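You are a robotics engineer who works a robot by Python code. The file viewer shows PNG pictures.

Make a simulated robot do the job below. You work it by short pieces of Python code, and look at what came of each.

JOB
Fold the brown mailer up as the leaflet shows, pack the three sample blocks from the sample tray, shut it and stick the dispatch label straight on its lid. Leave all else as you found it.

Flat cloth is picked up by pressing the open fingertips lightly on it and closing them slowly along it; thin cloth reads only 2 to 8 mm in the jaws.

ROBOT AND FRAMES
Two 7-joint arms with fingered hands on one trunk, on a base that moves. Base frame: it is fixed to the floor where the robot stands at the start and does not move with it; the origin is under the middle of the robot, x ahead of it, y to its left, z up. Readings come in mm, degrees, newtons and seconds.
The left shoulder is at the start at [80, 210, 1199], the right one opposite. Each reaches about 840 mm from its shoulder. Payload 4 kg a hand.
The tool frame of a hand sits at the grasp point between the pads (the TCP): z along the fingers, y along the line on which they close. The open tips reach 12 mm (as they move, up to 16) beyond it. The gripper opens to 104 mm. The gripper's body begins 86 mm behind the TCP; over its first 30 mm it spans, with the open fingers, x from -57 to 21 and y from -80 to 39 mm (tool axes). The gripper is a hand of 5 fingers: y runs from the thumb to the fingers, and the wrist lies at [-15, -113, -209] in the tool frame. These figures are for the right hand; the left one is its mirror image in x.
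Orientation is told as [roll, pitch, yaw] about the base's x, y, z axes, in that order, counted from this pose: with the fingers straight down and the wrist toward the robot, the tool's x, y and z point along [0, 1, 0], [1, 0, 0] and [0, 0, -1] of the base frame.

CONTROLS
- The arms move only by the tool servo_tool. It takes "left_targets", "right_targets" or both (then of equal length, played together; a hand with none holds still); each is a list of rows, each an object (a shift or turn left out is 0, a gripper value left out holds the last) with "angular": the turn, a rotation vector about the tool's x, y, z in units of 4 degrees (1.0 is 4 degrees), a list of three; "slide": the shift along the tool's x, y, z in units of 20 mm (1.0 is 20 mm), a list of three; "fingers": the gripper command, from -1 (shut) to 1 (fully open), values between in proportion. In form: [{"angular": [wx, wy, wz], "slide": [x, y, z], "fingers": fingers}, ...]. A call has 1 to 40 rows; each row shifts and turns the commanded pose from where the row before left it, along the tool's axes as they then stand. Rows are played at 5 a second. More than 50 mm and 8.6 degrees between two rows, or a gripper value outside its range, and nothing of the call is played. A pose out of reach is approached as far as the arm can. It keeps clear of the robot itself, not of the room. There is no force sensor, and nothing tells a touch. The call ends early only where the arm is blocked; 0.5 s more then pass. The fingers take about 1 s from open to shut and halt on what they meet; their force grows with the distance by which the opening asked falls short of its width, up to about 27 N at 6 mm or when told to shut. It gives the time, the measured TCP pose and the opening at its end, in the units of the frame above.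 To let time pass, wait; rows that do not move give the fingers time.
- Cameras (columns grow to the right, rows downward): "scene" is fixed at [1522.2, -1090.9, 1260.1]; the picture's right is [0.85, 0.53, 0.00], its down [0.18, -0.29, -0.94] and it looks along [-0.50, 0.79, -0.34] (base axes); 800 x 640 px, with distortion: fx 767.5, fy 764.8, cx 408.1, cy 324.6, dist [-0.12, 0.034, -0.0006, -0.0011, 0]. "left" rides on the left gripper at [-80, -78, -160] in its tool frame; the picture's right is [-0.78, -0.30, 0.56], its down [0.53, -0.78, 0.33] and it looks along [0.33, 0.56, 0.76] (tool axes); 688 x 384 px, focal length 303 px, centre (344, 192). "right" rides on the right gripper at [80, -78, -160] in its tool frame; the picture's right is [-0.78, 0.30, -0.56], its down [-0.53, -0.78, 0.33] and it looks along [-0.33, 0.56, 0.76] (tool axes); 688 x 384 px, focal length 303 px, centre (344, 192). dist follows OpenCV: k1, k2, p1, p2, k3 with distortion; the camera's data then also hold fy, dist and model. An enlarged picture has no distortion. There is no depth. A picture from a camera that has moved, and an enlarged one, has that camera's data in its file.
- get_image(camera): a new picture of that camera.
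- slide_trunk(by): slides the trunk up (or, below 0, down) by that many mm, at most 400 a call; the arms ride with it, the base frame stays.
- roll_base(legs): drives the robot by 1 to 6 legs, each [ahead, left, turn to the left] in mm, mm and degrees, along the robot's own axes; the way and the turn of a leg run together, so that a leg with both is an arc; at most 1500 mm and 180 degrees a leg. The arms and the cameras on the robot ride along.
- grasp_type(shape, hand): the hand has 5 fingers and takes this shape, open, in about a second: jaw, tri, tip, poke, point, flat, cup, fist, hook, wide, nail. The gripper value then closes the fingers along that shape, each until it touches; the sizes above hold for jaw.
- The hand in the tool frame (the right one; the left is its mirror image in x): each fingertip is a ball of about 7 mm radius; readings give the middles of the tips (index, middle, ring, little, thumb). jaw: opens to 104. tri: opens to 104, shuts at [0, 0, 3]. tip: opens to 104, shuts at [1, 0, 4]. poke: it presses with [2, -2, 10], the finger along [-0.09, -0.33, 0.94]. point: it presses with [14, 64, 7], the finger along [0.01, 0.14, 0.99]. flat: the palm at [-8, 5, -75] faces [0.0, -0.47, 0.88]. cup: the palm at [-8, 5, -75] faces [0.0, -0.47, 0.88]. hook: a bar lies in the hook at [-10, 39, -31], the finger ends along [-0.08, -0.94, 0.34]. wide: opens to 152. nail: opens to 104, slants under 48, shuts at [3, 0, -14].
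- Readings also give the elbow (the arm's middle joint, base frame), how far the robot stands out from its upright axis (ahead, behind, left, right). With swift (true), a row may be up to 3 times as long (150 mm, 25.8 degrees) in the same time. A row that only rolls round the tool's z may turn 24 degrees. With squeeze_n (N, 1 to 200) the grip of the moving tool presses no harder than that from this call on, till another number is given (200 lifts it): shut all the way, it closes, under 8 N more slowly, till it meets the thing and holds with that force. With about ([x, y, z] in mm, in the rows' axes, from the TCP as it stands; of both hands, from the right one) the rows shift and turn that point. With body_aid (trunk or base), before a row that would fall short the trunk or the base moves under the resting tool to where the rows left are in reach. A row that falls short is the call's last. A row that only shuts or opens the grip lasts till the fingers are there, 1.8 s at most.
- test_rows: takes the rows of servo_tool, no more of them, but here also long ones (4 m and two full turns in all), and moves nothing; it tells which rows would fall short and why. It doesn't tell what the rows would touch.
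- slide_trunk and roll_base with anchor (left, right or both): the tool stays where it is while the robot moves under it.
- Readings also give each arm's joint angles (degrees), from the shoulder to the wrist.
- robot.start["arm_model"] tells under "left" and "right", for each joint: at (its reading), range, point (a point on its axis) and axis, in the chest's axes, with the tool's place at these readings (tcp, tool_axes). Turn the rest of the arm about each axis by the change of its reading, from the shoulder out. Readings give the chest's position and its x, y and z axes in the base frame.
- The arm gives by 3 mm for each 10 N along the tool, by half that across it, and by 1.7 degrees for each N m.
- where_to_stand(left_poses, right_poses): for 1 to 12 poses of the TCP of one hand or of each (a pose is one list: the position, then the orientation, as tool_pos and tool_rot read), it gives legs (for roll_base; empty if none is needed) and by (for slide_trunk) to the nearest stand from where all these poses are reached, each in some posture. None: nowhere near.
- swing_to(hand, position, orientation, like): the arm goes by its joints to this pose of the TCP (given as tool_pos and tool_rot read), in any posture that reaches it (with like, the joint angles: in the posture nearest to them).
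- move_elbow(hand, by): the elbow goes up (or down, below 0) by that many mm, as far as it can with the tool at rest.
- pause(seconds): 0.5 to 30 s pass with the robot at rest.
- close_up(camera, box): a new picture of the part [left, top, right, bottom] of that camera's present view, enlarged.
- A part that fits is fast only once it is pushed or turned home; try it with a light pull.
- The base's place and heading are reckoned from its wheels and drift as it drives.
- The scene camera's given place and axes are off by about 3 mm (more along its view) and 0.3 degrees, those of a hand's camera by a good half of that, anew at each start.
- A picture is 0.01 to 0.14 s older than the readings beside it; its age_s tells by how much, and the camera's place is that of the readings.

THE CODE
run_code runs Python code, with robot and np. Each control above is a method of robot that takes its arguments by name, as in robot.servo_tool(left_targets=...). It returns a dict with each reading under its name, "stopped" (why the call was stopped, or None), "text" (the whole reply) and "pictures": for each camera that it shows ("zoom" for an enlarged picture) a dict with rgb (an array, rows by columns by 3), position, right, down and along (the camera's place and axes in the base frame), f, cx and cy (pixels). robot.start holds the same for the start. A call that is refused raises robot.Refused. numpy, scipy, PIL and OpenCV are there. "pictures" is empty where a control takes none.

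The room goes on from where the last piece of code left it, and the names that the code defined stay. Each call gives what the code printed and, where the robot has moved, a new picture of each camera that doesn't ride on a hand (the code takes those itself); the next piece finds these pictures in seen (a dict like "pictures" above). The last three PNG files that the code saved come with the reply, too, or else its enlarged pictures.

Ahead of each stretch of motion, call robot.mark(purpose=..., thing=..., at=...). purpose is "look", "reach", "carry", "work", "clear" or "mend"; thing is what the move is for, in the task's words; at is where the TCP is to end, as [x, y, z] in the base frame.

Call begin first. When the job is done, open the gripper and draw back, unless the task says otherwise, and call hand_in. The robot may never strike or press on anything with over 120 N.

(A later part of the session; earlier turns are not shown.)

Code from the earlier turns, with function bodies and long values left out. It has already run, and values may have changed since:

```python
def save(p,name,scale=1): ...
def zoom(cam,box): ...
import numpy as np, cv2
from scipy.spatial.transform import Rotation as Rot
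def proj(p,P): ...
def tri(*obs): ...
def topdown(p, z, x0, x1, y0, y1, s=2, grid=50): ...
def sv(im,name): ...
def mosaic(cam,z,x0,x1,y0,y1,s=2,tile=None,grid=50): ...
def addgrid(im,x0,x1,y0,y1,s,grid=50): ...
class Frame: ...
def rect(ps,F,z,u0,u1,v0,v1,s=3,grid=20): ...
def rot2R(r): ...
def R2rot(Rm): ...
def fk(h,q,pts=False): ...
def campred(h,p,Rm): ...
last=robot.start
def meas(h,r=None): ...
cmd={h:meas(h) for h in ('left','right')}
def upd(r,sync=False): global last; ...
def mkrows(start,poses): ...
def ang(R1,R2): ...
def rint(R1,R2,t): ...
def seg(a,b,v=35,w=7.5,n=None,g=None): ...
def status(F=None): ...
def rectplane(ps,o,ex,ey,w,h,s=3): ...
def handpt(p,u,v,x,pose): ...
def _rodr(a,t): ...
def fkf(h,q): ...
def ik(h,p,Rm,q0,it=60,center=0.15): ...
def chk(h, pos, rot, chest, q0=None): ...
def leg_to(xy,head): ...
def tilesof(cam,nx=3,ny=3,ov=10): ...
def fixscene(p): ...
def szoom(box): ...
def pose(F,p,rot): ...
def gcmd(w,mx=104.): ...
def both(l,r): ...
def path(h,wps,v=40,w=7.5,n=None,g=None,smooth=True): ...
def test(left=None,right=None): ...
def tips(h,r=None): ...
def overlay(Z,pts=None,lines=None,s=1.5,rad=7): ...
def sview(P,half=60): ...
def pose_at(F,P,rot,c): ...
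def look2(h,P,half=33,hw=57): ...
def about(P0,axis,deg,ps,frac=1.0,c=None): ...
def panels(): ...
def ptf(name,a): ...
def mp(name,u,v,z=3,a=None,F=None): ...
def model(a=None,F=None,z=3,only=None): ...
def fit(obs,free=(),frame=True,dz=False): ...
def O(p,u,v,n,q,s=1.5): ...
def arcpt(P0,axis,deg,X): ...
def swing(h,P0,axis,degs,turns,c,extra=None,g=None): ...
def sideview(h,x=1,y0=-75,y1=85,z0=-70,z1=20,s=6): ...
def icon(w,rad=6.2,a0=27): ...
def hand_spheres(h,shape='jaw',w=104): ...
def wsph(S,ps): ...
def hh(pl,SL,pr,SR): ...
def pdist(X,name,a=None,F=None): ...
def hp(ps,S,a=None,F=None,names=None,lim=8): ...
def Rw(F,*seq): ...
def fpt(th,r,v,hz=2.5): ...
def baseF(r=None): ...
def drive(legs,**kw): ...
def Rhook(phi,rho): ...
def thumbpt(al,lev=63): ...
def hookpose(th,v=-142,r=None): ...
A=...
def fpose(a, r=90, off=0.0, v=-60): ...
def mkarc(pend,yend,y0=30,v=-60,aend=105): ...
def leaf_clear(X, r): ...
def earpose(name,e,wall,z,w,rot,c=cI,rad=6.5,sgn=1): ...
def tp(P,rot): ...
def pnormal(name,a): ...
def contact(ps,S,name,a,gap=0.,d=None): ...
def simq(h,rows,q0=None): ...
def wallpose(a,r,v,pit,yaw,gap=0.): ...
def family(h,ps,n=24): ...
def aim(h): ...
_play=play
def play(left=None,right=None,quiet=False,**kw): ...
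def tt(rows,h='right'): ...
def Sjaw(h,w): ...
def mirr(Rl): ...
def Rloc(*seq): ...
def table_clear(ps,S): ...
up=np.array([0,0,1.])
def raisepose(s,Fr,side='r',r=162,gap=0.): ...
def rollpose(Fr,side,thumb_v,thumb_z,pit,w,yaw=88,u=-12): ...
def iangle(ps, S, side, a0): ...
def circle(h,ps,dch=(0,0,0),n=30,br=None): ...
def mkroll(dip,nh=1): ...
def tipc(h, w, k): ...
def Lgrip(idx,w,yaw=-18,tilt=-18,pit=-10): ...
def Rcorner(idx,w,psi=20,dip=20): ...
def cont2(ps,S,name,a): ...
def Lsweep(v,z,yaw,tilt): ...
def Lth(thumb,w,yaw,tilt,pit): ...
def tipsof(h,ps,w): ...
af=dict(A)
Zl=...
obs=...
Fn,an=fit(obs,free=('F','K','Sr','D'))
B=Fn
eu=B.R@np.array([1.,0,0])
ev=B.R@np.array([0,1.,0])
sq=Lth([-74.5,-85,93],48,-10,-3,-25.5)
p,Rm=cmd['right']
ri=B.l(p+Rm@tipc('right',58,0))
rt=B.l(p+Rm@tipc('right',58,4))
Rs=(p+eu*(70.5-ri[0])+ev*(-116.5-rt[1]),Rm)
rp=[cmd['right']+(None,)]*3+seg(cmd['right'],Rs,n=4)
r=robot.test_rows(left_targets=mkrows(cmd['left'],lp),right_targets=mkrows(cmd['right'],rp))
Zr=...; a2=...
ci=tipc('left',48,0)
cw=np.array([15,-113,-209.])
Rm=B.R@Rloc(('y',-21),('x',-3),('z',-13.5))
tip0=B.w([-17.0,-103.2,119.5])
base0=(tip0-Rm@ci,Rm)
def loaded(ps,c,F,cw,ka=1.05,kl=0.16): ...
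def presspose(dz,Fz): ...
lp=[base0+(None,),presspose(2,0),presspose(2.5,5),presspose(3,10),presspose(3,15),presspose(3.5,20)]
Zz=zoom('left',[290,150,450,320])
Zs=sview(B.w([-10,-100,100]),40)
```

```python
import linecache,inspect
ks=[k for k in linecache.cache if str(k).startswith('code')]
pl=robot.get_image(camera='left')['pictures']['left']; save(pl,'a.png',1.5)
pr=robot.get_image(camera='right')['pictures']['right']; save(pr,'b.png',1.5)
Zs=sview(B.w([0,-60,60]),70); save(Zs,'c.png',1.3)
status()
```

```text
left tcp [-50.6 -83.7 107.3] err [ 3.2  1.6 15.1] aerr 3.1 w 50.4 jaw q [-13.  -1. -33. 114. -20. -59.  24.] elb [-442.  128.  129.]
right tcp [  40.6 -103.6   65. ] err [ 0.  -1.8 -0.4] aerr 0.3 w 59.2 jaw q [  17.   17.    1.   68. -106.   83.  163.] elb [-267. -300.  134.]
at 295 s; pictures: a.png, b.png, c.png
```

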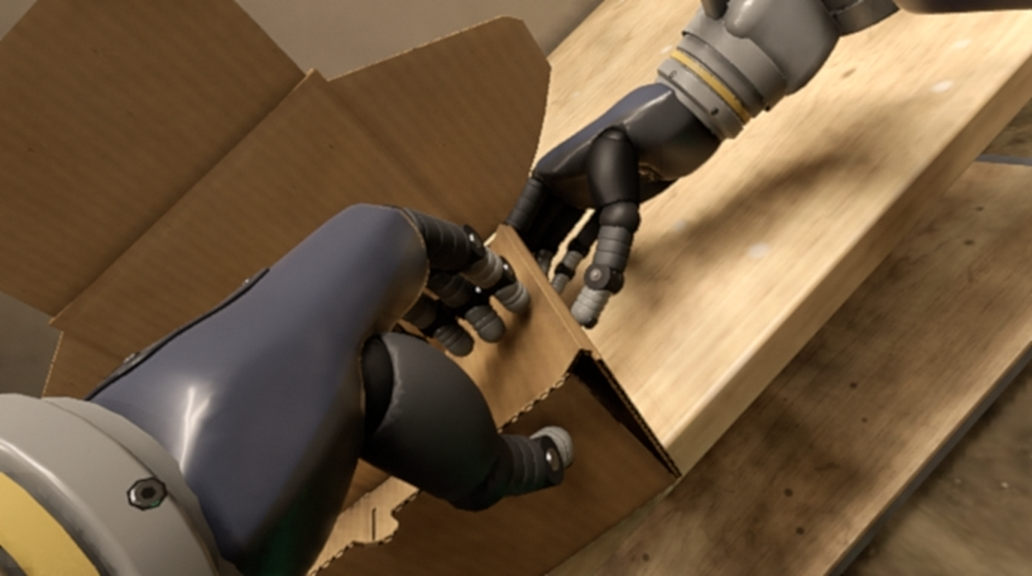

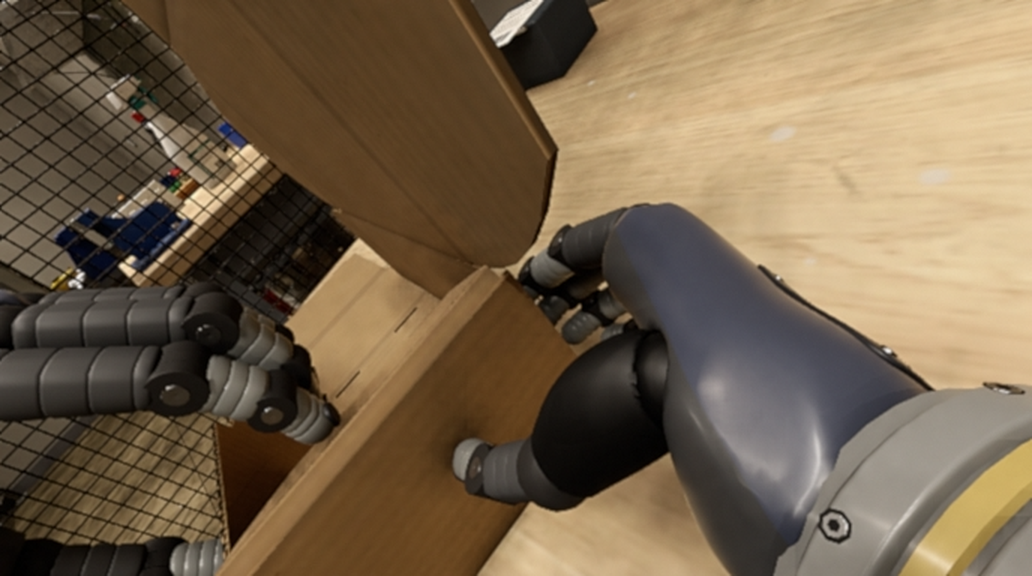

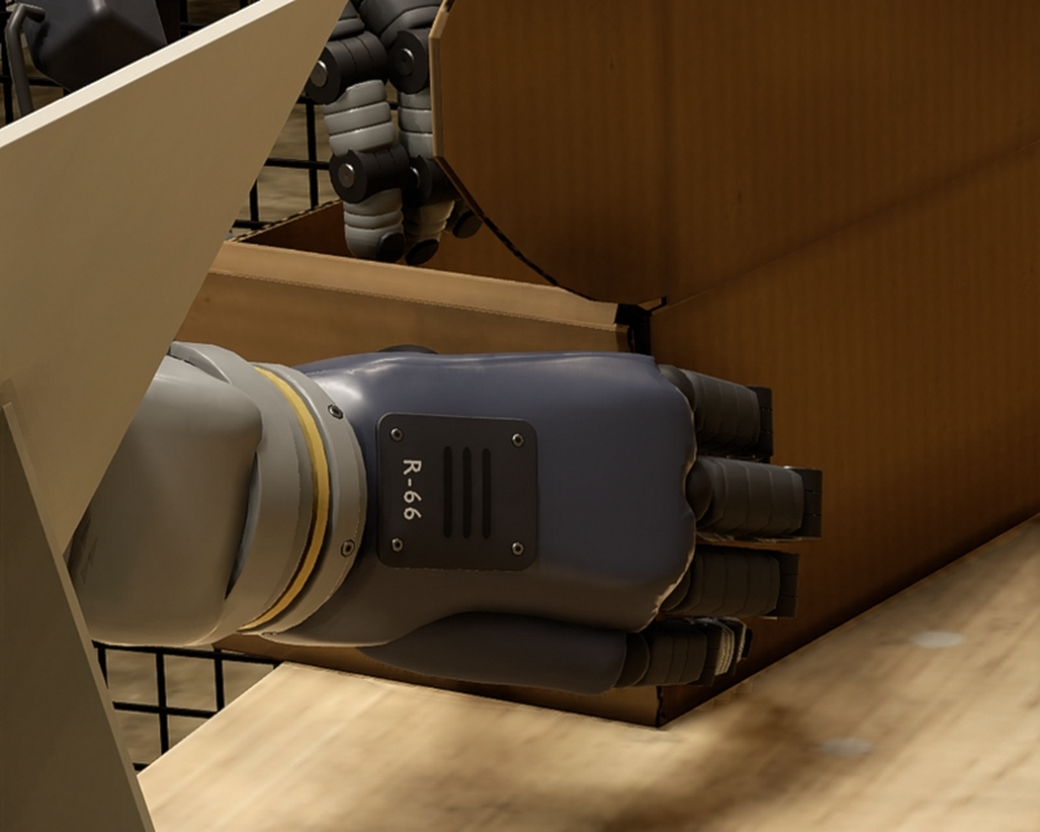

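```python
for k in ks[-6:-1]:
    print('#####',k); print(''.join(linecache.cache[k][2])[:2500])
Z=zoom('left',[290,130,460,330]); save(Z,'a.png',1.3)
Z2=zoom('right',[130,160,390,384]); save(Z2,'b.png',1.3)
Z3=sview(B.w([30,-104,100]),32); save(Z3,'c.png',1.3)
```

```text
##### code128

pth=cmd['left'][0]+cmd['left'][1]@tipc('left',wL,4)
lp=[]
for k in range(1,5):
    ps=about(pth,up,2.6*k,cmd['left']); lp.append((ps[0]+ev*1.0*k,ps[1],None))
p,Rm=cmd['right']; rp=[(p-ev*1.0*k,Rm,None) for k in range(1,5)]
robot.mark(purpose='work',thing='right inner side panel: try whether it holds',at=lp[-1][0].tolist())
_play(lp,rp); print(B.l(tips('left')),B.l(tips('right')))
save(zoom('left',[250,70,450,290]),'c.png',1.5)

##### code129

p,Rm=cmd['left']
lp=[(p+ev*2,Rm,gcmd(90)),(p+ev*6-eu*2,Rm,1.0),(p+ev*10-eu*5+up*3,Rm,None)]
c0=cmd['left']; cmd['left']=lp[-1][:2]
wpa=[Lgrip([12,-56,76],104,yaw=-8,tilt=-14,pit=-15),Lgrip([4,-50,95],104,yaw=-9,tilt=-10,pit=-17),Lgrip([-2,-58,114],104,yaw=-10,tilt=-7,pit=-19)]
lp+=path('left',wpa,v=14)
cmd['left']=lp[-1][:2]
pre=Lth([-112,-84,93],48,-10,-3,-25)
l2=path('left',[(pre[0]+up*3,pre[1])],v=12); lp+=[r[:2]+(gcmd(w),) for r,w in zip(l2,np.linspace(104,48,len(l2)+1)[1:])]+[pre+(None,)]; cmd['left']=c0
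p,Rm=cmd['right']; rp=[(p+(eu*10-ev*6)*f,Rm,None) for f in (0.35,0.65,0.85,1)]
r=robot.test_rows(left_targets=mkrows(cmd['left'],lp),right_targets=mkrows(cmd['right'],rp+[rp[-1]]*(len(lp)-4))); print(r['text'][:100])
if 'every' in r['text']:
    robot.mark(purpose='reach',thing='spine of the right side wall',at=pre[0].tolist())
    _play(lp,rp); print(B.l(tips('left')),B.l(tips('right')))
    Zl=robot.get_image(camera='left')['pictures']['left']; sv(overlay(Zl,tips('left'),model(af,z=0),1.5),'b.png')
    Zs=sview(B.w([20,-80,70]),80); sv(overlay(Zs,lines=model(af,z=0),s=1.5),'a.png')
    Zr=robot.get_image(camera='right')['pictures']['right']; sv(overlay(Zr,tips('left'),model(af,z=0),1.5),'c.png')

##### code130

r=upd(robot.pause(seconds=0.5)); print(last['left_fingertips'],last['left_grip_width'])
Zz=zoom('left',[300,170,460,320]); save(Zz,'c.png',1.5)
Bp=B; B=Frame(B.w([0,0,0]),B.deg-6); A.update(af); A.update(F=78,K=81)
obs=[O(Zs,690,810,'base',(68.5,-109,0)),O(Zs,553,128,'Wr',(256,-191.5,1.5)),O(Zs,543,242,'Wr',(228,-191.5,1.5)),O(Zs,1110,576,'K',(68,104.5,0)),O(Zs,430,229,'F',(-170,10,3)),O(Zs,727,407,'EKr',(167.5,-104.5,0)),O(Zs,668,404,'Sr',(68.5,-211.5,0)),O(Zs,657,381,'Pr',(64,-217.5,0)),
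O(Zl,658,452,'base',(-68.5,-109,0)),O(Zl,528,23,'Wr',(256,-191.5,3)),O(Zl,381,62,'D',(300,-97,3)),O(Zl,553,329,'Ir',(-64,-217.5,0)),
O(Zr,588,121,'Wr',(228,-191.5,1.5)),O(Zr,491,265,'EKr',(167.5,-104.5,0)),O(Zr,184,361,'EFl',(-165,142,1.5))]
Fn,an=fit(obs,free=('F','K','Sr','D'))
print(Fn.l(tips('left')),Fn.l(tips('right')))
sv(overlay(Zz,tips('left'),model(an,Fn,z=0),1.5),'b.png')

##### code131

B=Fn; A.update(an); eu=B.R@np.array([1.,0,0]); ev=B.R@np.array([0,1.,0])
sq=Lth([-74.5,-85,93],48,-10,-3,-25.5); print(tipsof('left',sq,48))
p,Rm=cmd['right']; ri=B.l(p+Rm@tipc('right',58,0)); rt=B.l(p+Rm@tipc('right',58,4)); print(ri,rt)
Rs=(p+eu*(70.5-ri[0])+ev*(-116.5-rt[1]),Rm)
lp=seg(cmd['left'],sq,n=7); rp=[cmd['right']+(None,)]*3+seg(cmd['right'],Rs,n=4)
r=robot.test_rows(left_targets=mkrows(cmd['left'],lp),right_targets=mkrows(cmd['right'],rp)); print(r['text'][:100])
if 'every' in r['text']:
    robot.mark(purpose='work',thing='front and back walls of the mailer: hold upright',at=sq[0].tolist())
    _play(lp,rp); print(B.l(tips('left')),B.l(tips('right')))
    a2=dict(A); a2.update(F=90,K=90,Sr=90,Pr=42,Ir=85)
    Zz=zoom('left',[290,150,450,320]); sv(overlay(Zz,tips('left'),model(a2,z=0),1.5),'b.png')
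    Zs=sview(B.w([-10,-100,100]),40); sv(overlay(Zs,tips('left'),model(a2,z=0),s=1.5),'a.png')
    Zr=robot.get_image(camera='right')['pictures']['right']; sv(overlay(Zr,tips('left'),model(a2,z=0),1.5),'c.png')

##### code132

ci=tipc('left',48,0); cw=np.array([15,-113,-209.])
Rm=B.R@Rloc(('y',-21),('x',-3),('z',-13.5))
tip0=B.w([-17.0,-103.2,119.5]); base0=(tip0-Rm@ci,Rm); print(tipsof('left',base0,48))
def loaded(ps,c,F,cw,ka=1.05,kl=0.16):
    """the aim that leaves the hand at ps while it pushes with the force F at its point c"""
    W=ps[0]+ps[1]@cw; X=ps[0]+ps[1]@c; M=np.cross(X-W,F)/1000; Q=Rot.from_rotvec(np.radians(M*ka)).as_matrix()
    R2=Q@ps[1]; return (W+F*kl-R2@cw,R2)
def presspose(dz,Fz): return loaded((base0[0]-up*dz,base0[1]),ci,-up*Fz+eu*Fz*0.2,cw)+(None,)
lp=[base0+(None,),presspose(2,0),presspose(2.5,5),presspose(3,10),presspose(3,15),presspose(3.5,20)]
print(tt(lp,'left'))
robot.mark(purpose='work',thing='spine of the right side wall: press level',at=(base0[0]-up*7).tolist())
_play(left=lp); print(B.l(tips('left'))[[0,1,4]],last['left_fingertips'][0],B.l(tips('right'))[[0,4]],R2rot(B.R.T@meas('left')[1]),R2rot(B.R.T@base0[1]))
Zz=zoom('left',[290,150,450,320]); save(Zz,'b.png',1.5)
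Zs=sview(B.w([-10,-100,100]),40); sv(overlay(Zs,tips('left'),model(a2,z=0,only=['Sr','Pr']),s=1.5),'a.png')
at 295 s; pictures: a.png, b.png, c.png
```

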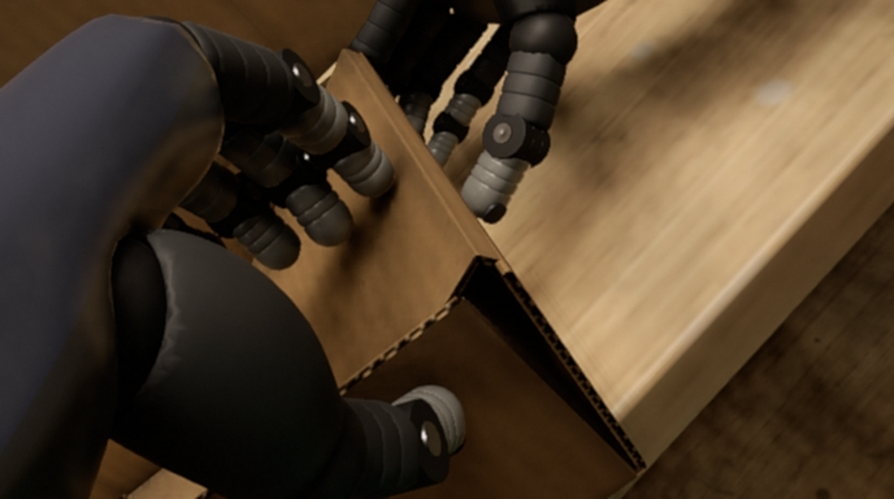

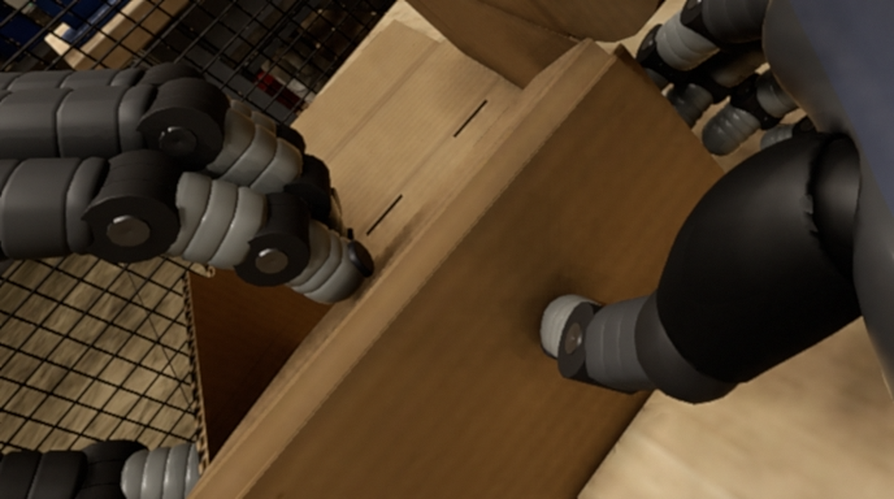

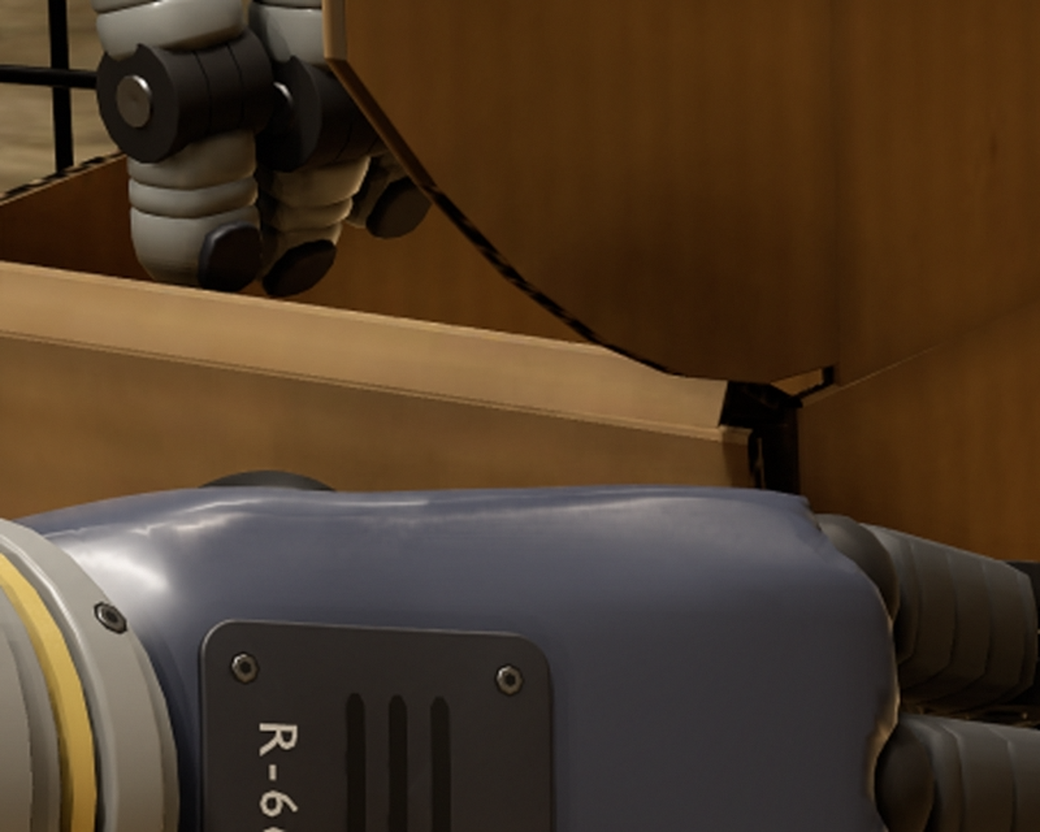

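```python
Z=zoom('left',[350,215,440,275]); save(Z,'a.png',1.5); print(B.l(Z['position']))
Z3=sview(B.w([62,-104,104]),20); save(Z3,'c.png',1.3)
Z2=zoom('right',[280,160,380,230]); save(Z2,'b.png',1.5); print(B.l(Z2['position']))
```

```text
[-192.2 -128.   233.5]
[  27.4 -246.9  195.7]
at 295 s; pictures: a.png, c.png, b.png
```

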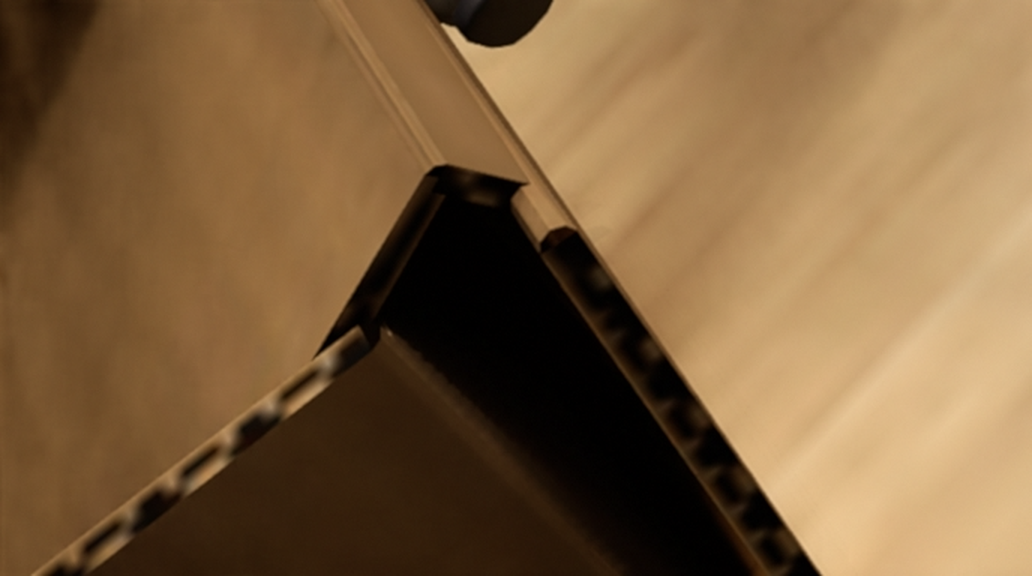

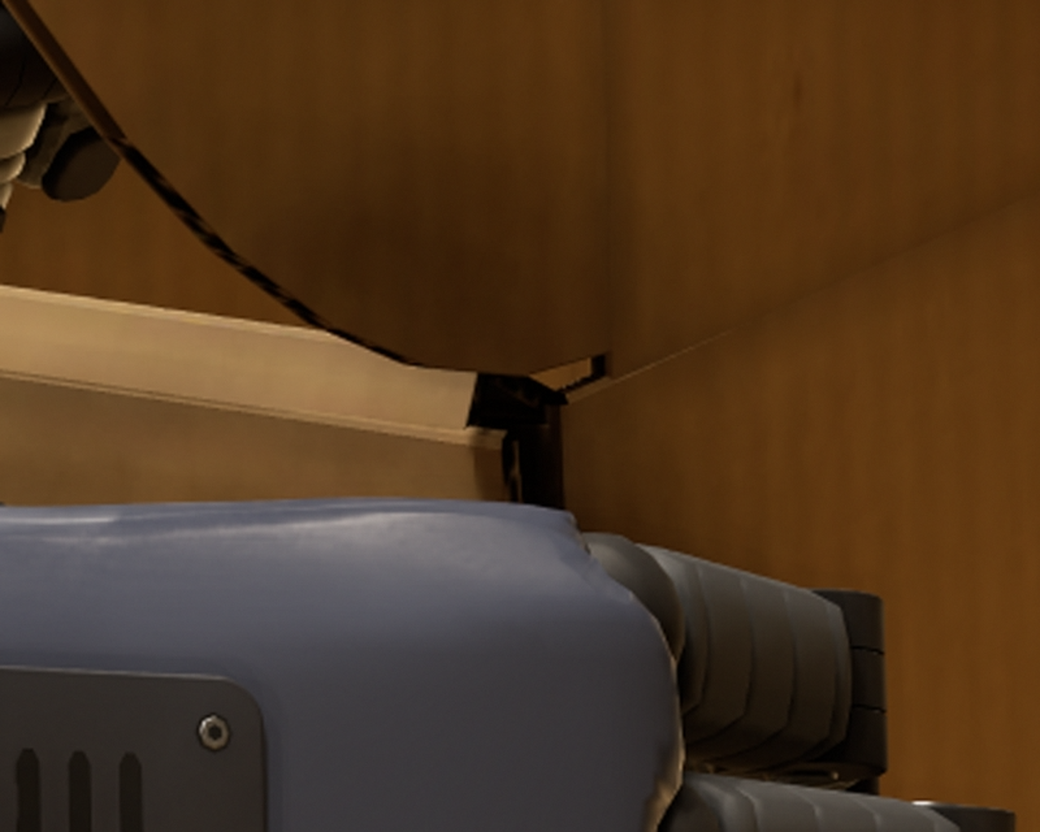

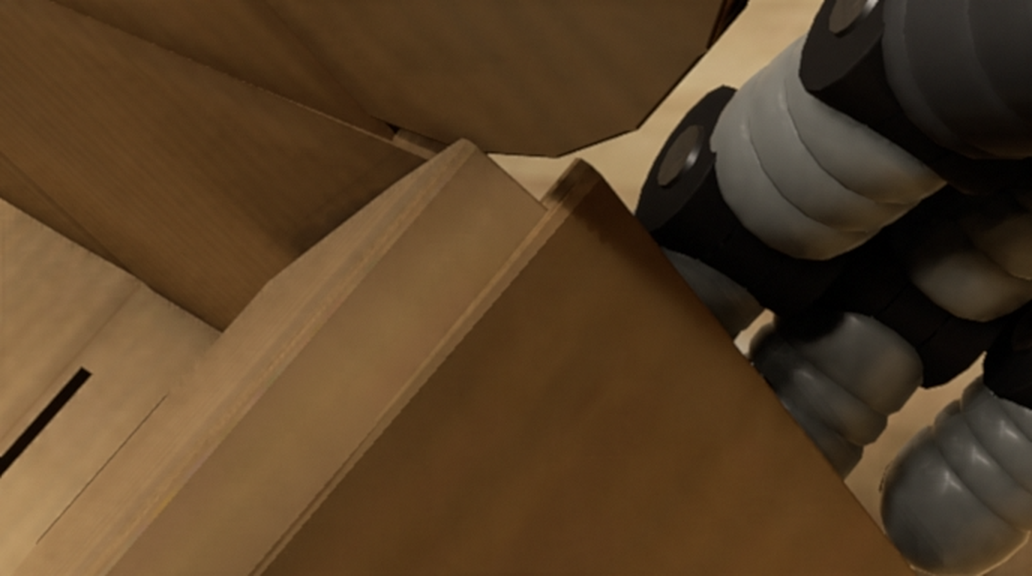

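```python
Zb=zoom('left',[320,200,470,340])
def xsec(ps,u,v0,v1,z0,z1,s=12,gam=0.6,g=5):
    im=rectplane(ps,B.w([u,v1,z1]),-ev,-up,v1-v0,z1-z0,s)
    im=np.ascontiguousarray((255*(im/255.)**gam).astype(np.uint8))
    for v in np.arange(np.ceil(v0/g)*g,v1,g):
        for z in np.arange(np.ceil(z0/g)*g,z1,g):
            cv2.drawMarker(im,(int((v1-v)*s),int((z1-z)*s)),(0,0,255),cv2.MARKER_CROSS,3,1)
        if v%(2*g)==0: cv2.putText(im,str(int(v)),(int((v1-v)*s)-14,12),0,0.4,(0,0,255),1)
    for z in np.arange(np.ceil(z0/g)*g,z1,g): cv2.putText(im,str(int(z)),(2,int((z1-z)*s)+4),0,0.4,(0,0,255),1)
    return im
sv(xsec([Z,Zb],-64,-130,-70,70,125,14),'a.png')
sv(xsec([Zb],-68.5,-135,-50,-10,125,6,g=10),'b.png')
print(B.l(tips('left')),B.l(tips('right')))
```

```text
[[-16.3 -98.4 117.1]
 [-18.3 -79.6 114.5]
 [-15.  -64.  117.3]
 [-13.2 -47.6 127.7]
 [-78.1 -77.7  93. ]] [[  71.2  -81.8   69.7]
 [  72.8  -87.5   53.2]
 [  78.3  -95.5   38.3]
 [  87.4 -108.8   30.4]
 [   5.6 -119.2   63.6]]
at 295 s; pictures: a.png, b.png
```

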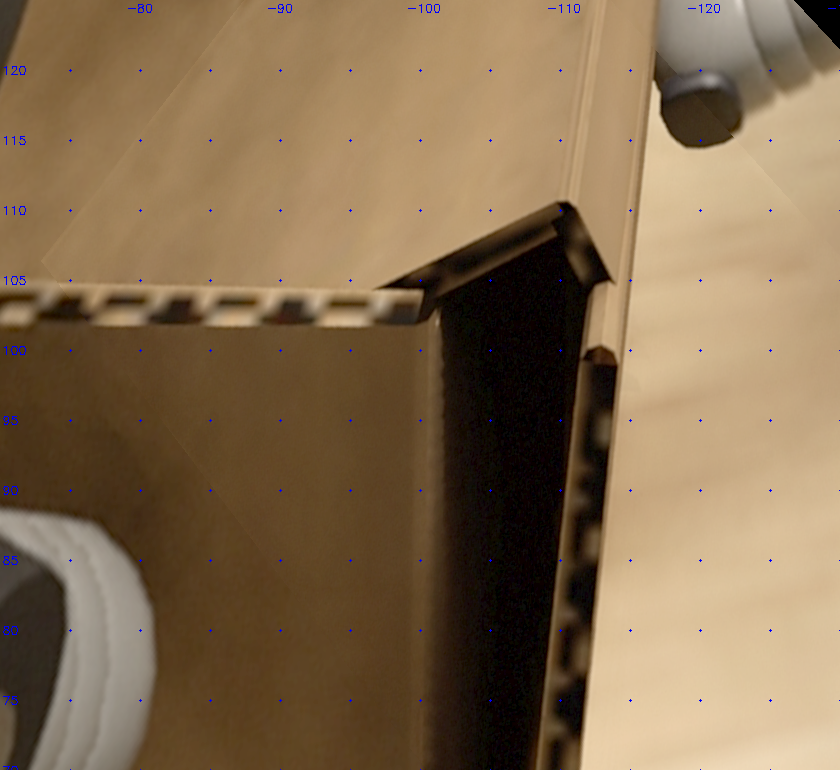

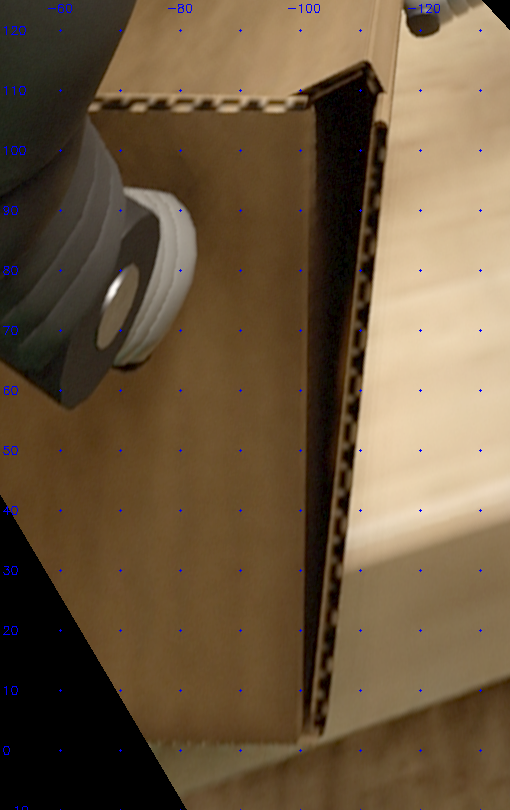

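```python
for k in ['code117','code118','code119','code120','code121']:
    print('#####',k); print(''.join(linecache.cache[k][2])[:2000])
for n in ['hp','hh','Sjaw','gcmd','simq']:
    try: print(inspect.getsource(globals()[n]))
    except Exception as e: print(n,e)
a2=dict(A); a2.update(F=91,K=90,Sr=85,Pr=32,Ir=90)
Zl=robot.get_image(camera='left')['pictures']['left']; sv(overlay(Zl,tips('left'),model(a2,z=0),1.5),'b.png')
Zs=sview(B.w([20,-60,80]),90); sv(overlay(Zs,lines=model(a2,z=0),s=1.5),'a.png')
Zr=robot.get_image(camera='right')['pictures']['right']; sv(overlay(Zr,tips('left'),model(a2,z=0),1.5),'c.png')
```

```text
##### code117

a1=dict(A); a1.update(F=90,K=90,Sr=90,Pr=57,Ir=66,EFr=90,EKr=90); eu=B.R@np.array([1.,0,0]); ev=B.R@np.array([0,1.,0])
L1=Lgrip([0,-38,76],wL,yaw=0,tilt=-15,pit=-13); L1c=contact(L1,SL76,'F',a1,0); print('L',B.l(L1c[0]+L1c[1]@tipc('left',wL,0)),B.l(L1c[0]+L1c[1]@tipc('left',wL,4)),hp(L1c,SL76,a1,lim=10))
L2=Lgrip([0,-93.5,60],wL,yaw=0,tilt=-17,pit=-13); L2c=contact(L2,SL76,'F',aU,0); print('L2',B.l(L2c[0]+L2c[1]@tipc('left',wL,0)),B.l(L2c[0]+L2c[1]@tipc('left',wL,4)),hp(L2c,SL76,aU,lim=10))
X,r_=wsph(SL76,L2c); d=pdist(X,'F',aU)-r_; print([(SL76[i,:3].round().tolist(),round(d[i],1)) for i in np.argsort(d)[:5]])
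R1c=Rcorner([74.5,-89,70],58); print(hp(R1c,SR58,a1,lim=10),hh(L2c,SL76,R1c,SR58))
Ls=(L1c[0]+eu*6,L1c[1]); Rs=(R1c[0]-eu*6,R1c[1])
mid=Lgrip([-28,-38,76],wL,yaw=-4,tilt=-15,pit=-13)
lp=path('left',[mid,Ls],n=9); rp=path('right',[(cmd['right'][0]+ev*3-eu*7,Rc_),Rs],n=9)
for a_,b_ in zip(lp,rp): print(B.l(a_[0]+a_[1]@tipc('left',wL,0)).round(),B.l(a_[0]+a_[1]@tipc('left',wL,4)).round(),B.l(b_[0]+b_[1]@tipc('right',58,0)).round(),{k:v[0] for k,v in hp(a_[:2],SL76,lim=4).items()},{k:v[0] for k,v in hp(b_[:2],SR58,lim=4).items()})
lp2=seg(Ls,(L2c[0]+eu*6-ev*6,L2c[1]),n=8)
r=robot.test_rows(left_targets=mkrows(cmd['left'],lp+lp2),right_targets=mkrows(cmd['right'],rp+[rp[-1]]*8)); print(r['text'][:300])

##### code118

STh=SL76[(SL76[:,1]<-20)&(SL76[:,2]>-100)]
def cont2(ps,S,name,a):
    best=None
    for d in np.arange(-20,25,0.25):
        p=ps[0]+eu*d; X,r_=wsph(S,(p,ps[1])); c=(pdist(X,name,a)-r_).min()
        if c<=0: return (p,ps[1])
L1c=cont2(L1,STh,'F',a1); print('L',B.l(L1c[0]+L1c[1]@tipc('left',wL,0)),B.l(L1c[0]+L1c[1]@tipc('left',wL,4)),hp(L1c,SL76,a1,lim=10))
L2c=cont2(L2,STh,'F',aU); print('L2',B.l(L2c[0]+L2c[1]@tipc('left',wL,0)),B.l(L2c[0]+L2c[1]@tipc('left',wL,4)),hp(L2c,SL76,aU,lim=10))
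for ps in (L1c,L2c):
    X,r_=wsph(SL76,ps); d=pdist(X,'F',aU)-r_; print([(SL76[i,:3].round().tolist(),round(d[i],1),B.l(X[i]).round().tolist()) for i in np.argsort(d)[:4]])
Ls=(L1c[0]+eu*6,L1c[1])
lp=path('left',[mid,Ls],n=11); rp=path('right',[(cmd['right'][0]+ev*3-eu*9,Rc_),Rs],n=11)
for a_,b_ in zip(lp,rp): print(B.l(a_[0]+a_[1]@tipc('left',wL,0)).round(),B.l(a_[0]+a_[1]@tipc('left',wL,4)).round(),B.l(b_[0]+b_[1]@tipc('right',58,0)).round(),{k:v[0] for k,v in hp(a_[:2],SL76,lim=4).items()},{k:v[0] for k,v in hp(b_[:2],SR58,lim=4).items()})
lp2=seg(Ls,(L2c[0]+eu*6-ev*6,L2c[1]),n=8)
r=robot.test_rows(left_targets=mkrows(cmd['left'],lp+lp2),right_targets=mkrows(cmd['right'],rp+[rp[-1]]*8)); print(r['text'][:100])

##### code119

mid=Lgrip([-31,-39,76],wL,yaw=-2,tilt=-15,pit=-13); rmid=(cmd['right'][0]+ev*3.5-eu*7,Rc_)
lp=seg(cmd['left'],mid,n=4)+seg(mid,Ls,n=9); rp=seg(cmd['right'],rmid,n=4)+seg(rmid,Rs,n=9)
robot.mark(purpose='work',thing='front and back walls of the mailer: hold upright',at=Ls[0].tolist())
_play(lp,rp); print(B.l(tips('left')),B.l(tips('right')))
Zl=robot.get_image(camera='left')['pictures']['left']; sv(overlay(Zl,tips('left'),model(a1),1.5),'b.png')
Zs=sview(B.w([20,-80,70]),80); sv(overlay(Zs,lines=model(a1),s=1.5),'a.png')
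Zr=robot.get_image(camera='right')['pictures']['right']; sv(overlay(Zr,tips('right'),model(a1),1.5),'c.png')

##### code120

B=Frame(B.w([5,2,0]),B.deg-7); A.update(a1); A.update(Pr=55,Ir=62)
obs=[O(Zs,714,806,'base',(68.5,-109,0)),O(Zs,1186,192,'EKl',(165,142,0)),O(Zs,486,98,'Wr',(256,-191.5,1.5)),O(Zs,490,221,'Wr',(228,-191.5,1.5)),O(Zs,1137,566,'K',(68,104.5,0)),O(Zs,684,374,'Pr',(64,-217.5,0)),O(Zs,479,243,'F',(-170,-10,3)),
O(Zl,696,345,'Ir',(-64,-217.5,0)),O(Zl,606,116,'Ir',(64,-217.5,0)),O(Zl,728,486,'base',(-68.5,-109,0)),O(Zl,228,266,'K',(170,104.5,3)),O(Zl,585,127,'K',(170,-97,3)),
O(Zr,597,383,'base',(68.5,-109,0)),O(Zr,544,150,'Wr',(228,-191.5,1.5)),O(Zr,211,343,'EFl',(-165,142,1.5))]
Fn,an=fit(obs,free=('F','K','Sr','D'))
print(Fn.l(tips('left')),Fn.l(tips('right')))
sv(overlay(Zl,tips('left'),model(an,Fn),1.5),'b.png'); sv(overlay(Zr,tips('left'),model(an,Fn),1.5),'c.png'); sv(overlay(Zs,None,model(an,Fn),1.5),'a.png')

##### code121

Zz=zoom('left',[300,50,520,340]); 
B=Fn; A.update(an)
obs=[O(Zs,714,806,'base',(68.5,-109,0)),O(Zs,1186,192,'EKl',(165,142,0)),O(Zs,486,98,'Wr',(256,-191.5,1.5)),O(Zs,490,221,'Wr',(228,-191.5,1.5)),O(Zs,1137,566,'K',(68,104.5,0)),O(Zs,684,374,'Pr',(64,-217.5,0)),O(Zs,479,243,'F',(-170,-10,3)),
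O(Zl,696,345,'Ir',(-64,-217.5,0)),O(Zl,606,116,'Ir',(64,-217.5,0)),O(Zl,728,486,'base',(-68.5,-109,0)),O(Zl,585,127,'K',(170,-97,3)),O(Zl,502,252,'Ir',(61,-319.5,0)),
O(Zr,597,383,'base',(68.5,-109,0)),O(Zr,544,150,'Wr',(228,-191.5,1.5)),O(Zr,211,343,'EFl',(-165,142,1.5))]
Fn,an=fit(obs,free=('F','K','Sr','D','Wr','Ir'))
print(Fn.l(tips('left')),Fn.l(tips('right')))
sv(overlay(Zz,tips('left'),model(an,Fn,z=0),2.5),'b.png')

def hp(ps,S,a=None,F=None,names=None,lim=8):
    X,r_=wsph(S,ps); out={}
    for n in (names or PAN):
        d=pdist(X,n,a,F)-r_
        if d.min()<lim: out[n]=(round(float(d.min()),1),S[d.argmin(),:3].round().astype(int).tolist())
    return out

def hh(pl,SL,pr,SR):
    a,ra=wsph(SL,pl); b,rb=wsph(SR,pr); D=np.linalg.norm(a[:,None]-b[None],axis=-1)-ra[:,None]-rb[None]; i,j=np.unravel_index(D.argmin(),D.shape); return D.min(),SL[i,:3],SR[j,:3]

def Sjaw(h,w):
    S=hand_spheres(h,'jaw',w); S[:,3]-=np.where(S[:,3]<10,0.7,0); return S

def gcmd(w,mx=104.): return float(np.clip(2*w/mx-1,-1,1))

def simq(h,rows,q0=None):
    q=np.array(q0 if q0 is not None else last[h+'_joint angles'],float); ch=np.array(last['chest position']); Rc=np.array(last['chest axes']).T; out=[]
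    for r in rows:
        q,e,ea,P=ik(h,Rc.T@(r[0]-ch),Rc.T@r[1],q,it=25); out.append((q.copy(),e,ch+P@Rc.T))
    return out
at 295 s; pictures: b.png, a.png, c.png
```

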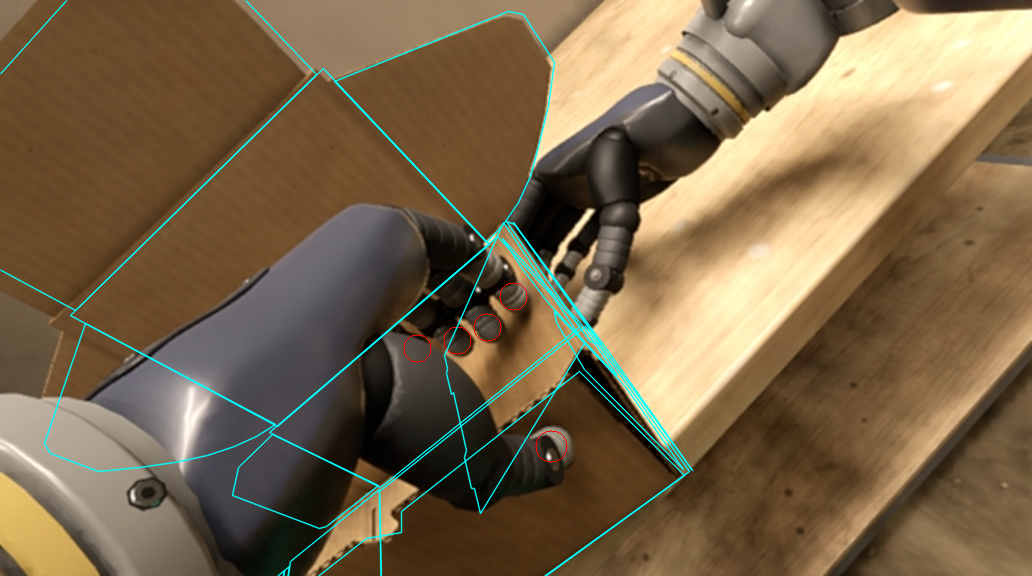

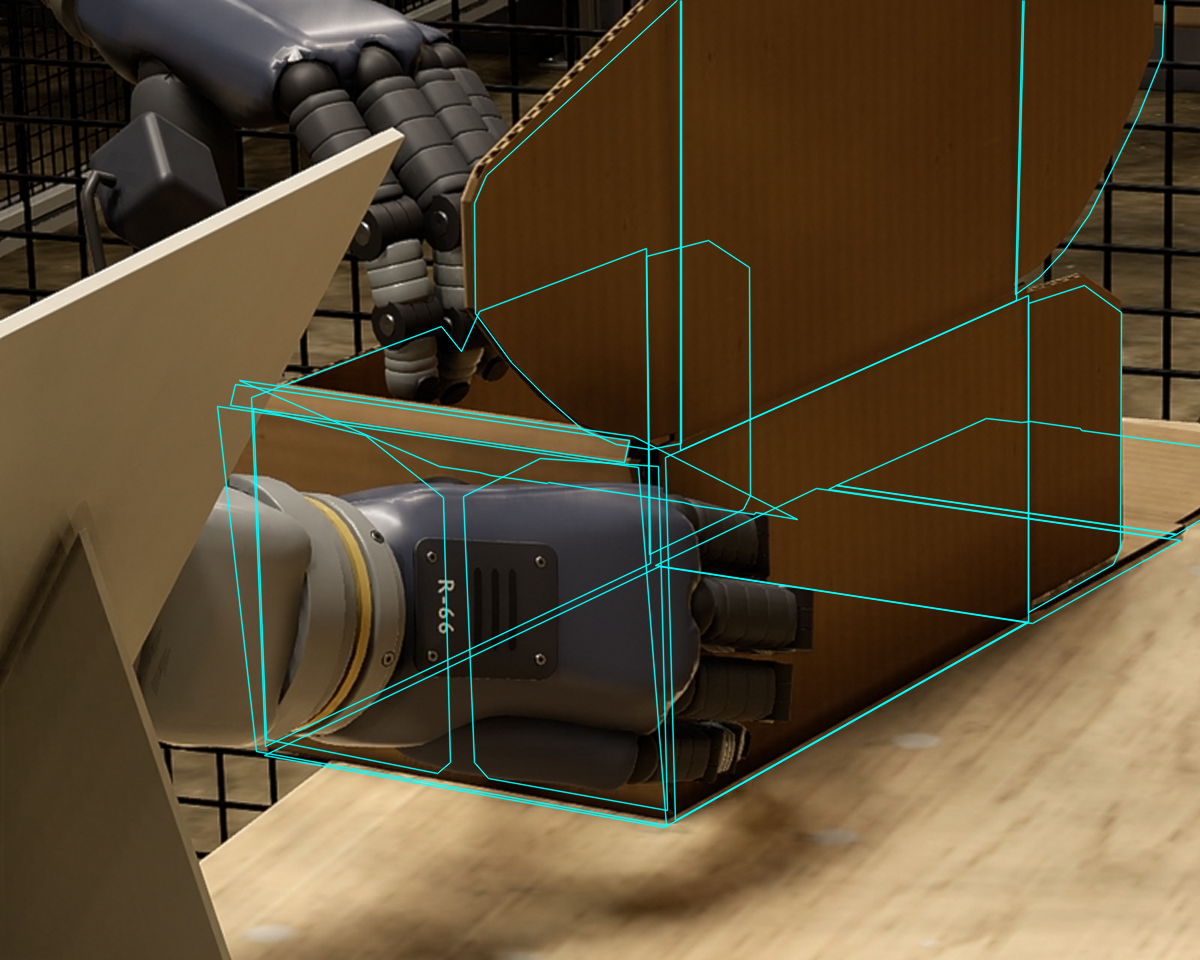

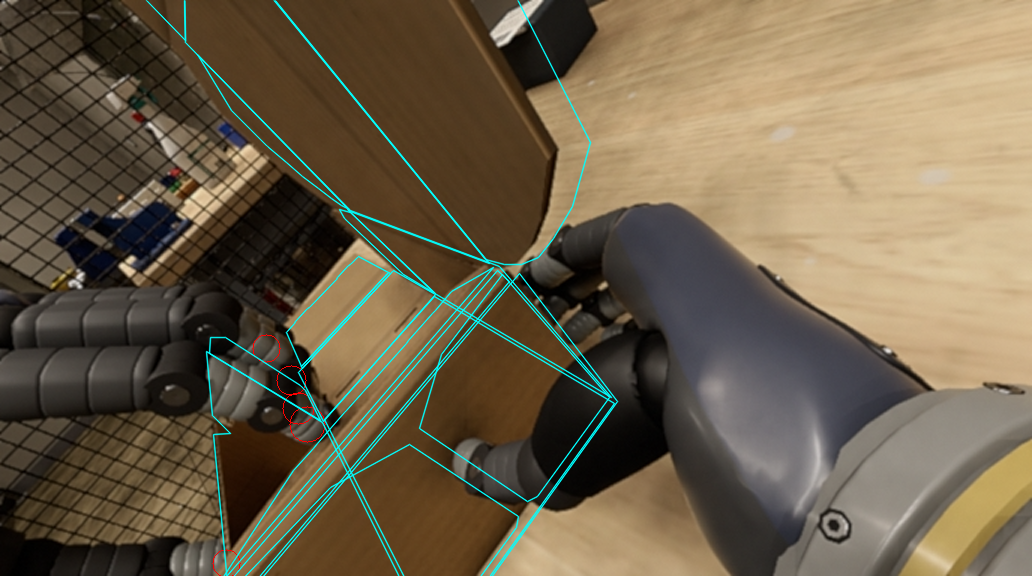

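```python
A.update(a2)
obs=[O(Zl,680,476,'base',(-68.5,-109,0)),O(Zl,569,375,'F',(-170,-104.5,0)),O(Zl,598,358,'Sr',(-68.5,-211.5,0)),O(Zl,584,349,'Ir',(-64,-217.5,0)),O(Zl,503,226,'Ir',(64,-217.5,0)),O(Zl,519,17,'Wr',(256,-191.5,3)),O(Zl,550,67,'Wr',(228,-191.5,3)),O(Zl,313,70,'D',(300,-97,3)),O(Zl,388,519,'F',(-170,-10,0)),
O(Zs,660,822,'base',(68.5,-109,0)),O(Zs,633,467,'Sr',(68.5,-211.5,0)),O(Zs,1028,622,'K',(68,104.5,0)),O(Zs,465,197,'Wr',(256,-191.5,1.5)),O(Zs,470,311,'Wr',(228,-191.5,1.5)),
O(Zr,555,150,'Wr',(228,-191.5,1.5)),O(Zr,505,270,'Sr',(68.5,-211.5,0)),O(Zr,484,266,'Ir',(64,-217.5,0))]
Fn,an=fit(obs,free=('F','K','Sr','D','Wr'))
print(Fn.l(tips('left')),Fn.l(tips('right')))
sv(overlay(Zl,tips('left'),model(an,Fn,z=0),1.5),'b.png'); sv(overlay(Zr,tips('left'),model(an,Fn,z=0),1.5),'c.png')
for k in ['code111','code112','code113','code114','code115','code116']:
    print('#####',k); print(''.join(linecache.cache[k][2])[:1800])
```

```text
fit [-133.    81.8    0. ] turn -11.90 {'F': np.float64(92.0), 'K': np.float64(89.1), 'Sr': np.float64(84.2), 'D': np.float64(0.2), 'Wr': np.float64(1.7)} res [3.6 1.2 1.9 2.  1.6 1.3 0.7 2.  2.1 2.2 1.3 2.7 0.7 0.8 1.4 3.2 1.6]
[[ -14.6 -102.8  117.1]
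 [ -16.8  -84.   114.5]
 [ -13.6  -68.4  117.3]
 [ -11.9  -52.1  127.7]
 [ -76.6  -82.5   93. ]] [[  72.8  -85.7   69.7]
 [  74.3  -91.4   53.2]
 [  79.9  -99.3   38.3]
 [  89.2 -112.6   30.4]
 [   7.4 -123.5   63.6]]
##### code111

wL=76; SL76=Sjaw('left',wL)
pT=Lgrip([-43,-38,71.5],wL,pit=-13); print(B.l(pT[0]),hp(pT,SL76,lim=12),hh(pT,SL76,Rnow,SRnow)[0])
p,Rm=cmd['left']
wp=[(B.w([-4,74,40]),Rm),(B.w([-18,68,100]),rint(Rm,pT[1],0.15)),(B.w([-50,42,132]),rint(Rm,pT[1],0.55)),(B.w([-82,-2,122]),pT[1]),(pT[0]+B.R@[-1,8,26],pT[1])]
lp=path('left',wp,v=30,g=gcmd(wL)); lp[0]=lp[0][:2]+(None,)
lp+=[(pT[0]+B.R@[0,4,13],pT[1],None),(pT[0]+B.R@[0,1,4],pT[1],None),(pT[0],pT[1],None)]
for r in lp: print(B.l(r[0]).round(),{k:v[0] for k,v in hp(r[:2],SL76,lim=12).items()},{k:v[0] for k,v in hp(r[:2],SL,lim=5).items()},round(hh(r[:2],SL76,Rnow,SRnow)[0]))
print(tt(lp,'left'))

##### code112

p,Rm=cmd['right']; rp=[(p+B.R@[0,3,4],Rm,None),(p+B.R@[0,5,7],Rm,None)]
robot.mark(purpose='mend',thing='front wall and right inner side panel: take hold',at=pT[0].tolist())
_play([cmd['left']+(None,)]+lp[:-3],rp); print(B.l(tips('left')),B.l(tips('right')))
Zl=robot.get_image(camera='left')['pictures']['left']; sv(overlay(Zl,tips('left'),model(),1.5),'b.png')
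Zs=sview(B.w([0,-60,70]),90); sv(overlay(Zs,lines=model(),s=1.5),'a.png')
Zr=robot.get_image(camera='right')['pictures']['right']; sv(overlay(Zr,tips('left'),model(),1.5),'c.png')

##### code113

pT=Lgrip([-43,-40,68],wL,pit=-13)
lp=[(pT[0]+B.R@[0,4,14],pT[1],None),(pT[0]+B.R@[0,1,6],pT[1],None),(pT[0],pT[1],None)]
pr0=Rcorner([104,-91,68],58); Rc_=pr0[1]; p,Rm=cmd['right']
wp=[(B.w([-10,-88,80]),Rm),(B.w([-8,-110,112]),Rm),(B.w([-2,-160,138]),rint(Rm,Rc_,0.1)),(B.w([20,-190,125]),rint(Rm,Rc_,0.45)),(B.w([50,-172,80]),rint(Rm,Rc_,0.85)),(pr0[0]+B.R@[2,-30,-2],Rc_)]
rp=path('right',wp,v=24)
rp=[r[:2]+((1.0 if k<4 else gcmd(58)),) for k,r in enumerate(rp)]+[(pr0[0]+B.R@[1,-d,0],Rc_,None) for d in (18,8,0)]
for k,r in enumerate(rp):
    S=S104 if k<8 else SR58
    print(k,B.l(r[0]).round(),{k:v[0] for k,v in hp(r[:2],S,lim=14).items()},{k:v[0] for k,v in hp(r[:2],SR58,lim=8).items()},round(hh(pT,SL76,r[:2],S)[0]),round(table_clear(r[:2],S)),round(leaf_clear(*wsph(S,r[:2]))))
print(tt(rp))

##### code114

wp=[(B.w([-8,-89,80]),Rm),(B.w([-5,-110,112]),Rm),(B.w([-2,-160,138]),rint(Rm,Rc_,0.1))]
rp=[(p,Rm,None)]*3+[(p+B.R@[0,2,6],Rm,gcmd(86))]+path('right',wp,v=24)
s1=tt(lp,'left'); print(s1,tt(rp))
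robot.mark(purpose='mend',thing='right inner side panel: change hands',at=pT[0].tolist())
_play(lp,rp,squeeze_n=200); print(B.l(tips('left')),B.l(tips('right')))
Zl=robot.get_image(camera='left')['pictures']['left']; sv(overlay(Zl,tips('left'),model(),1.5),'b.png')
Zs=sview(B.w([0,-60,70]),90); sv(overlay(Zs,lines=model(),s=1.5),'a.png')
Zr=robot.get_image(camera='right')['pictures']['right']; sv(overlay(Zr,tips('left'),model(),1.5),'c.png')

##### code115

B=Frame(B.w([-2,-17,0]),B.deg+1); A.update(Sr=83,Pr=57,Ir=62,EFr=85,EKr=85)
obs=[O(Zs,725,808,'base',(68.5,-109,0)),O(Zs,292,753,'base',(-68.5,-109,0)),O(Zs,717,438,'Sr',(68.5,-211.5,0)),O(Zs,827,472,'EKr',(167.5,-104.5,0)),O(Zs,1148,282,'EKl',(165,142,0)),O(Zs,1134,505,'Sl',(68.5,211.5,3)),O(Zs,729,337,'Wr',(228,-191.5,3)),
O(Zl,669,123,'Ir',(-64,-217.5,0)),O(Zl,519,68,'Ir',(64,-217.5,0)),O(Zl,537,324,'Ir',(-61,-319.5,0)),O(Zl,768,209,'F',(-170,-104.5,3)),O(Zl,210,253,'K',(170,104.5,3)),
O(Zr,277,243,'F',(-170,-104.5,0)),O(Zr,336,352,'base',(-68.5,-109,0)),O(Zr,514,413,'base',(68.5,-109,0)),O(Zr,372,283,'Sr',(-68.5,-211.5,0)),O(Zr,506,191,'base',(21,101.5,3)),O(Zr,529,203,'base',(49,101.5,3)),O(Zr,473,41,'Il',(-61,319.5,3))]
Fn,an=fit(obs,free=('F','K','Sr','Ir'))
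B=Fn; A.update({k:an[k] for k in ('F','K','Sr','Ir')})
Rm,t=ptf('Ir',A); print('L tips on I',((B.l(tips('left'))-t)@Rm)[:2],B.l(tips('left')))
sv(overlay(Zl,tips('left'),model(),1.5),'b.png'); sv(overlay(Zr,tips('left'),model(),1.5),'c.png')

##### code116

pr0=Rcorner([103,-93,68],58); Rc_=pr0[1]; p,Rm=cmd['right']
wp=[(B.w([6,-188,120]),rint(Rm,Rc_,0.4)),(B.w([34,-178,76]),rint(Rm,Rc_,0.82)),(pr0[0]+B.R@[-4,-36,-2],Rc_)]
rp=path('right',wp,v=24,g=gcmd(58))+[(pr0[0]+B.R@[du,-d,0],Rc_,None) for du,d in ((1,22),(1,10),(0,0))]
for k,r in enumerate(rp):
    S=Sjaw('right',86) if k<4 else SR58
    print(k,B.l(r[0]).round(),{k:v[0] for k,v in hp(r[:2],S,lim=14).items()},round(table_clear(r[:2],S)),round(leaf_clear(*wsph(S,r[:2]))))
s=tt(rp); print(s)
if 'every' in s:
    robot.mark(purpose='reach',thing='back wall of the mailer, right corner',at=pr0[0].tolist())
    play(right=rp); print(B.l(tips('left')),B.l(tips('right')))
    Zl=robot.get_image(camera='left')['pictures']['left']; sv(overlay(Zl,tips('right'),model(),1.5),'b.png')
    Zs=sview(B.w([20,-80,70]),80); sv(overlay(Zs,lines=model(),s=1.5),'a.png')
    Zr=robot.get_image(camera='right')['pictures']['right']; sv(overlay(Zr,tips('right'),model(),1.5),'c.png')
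at 295 s; pictures: b.png, c.png
```

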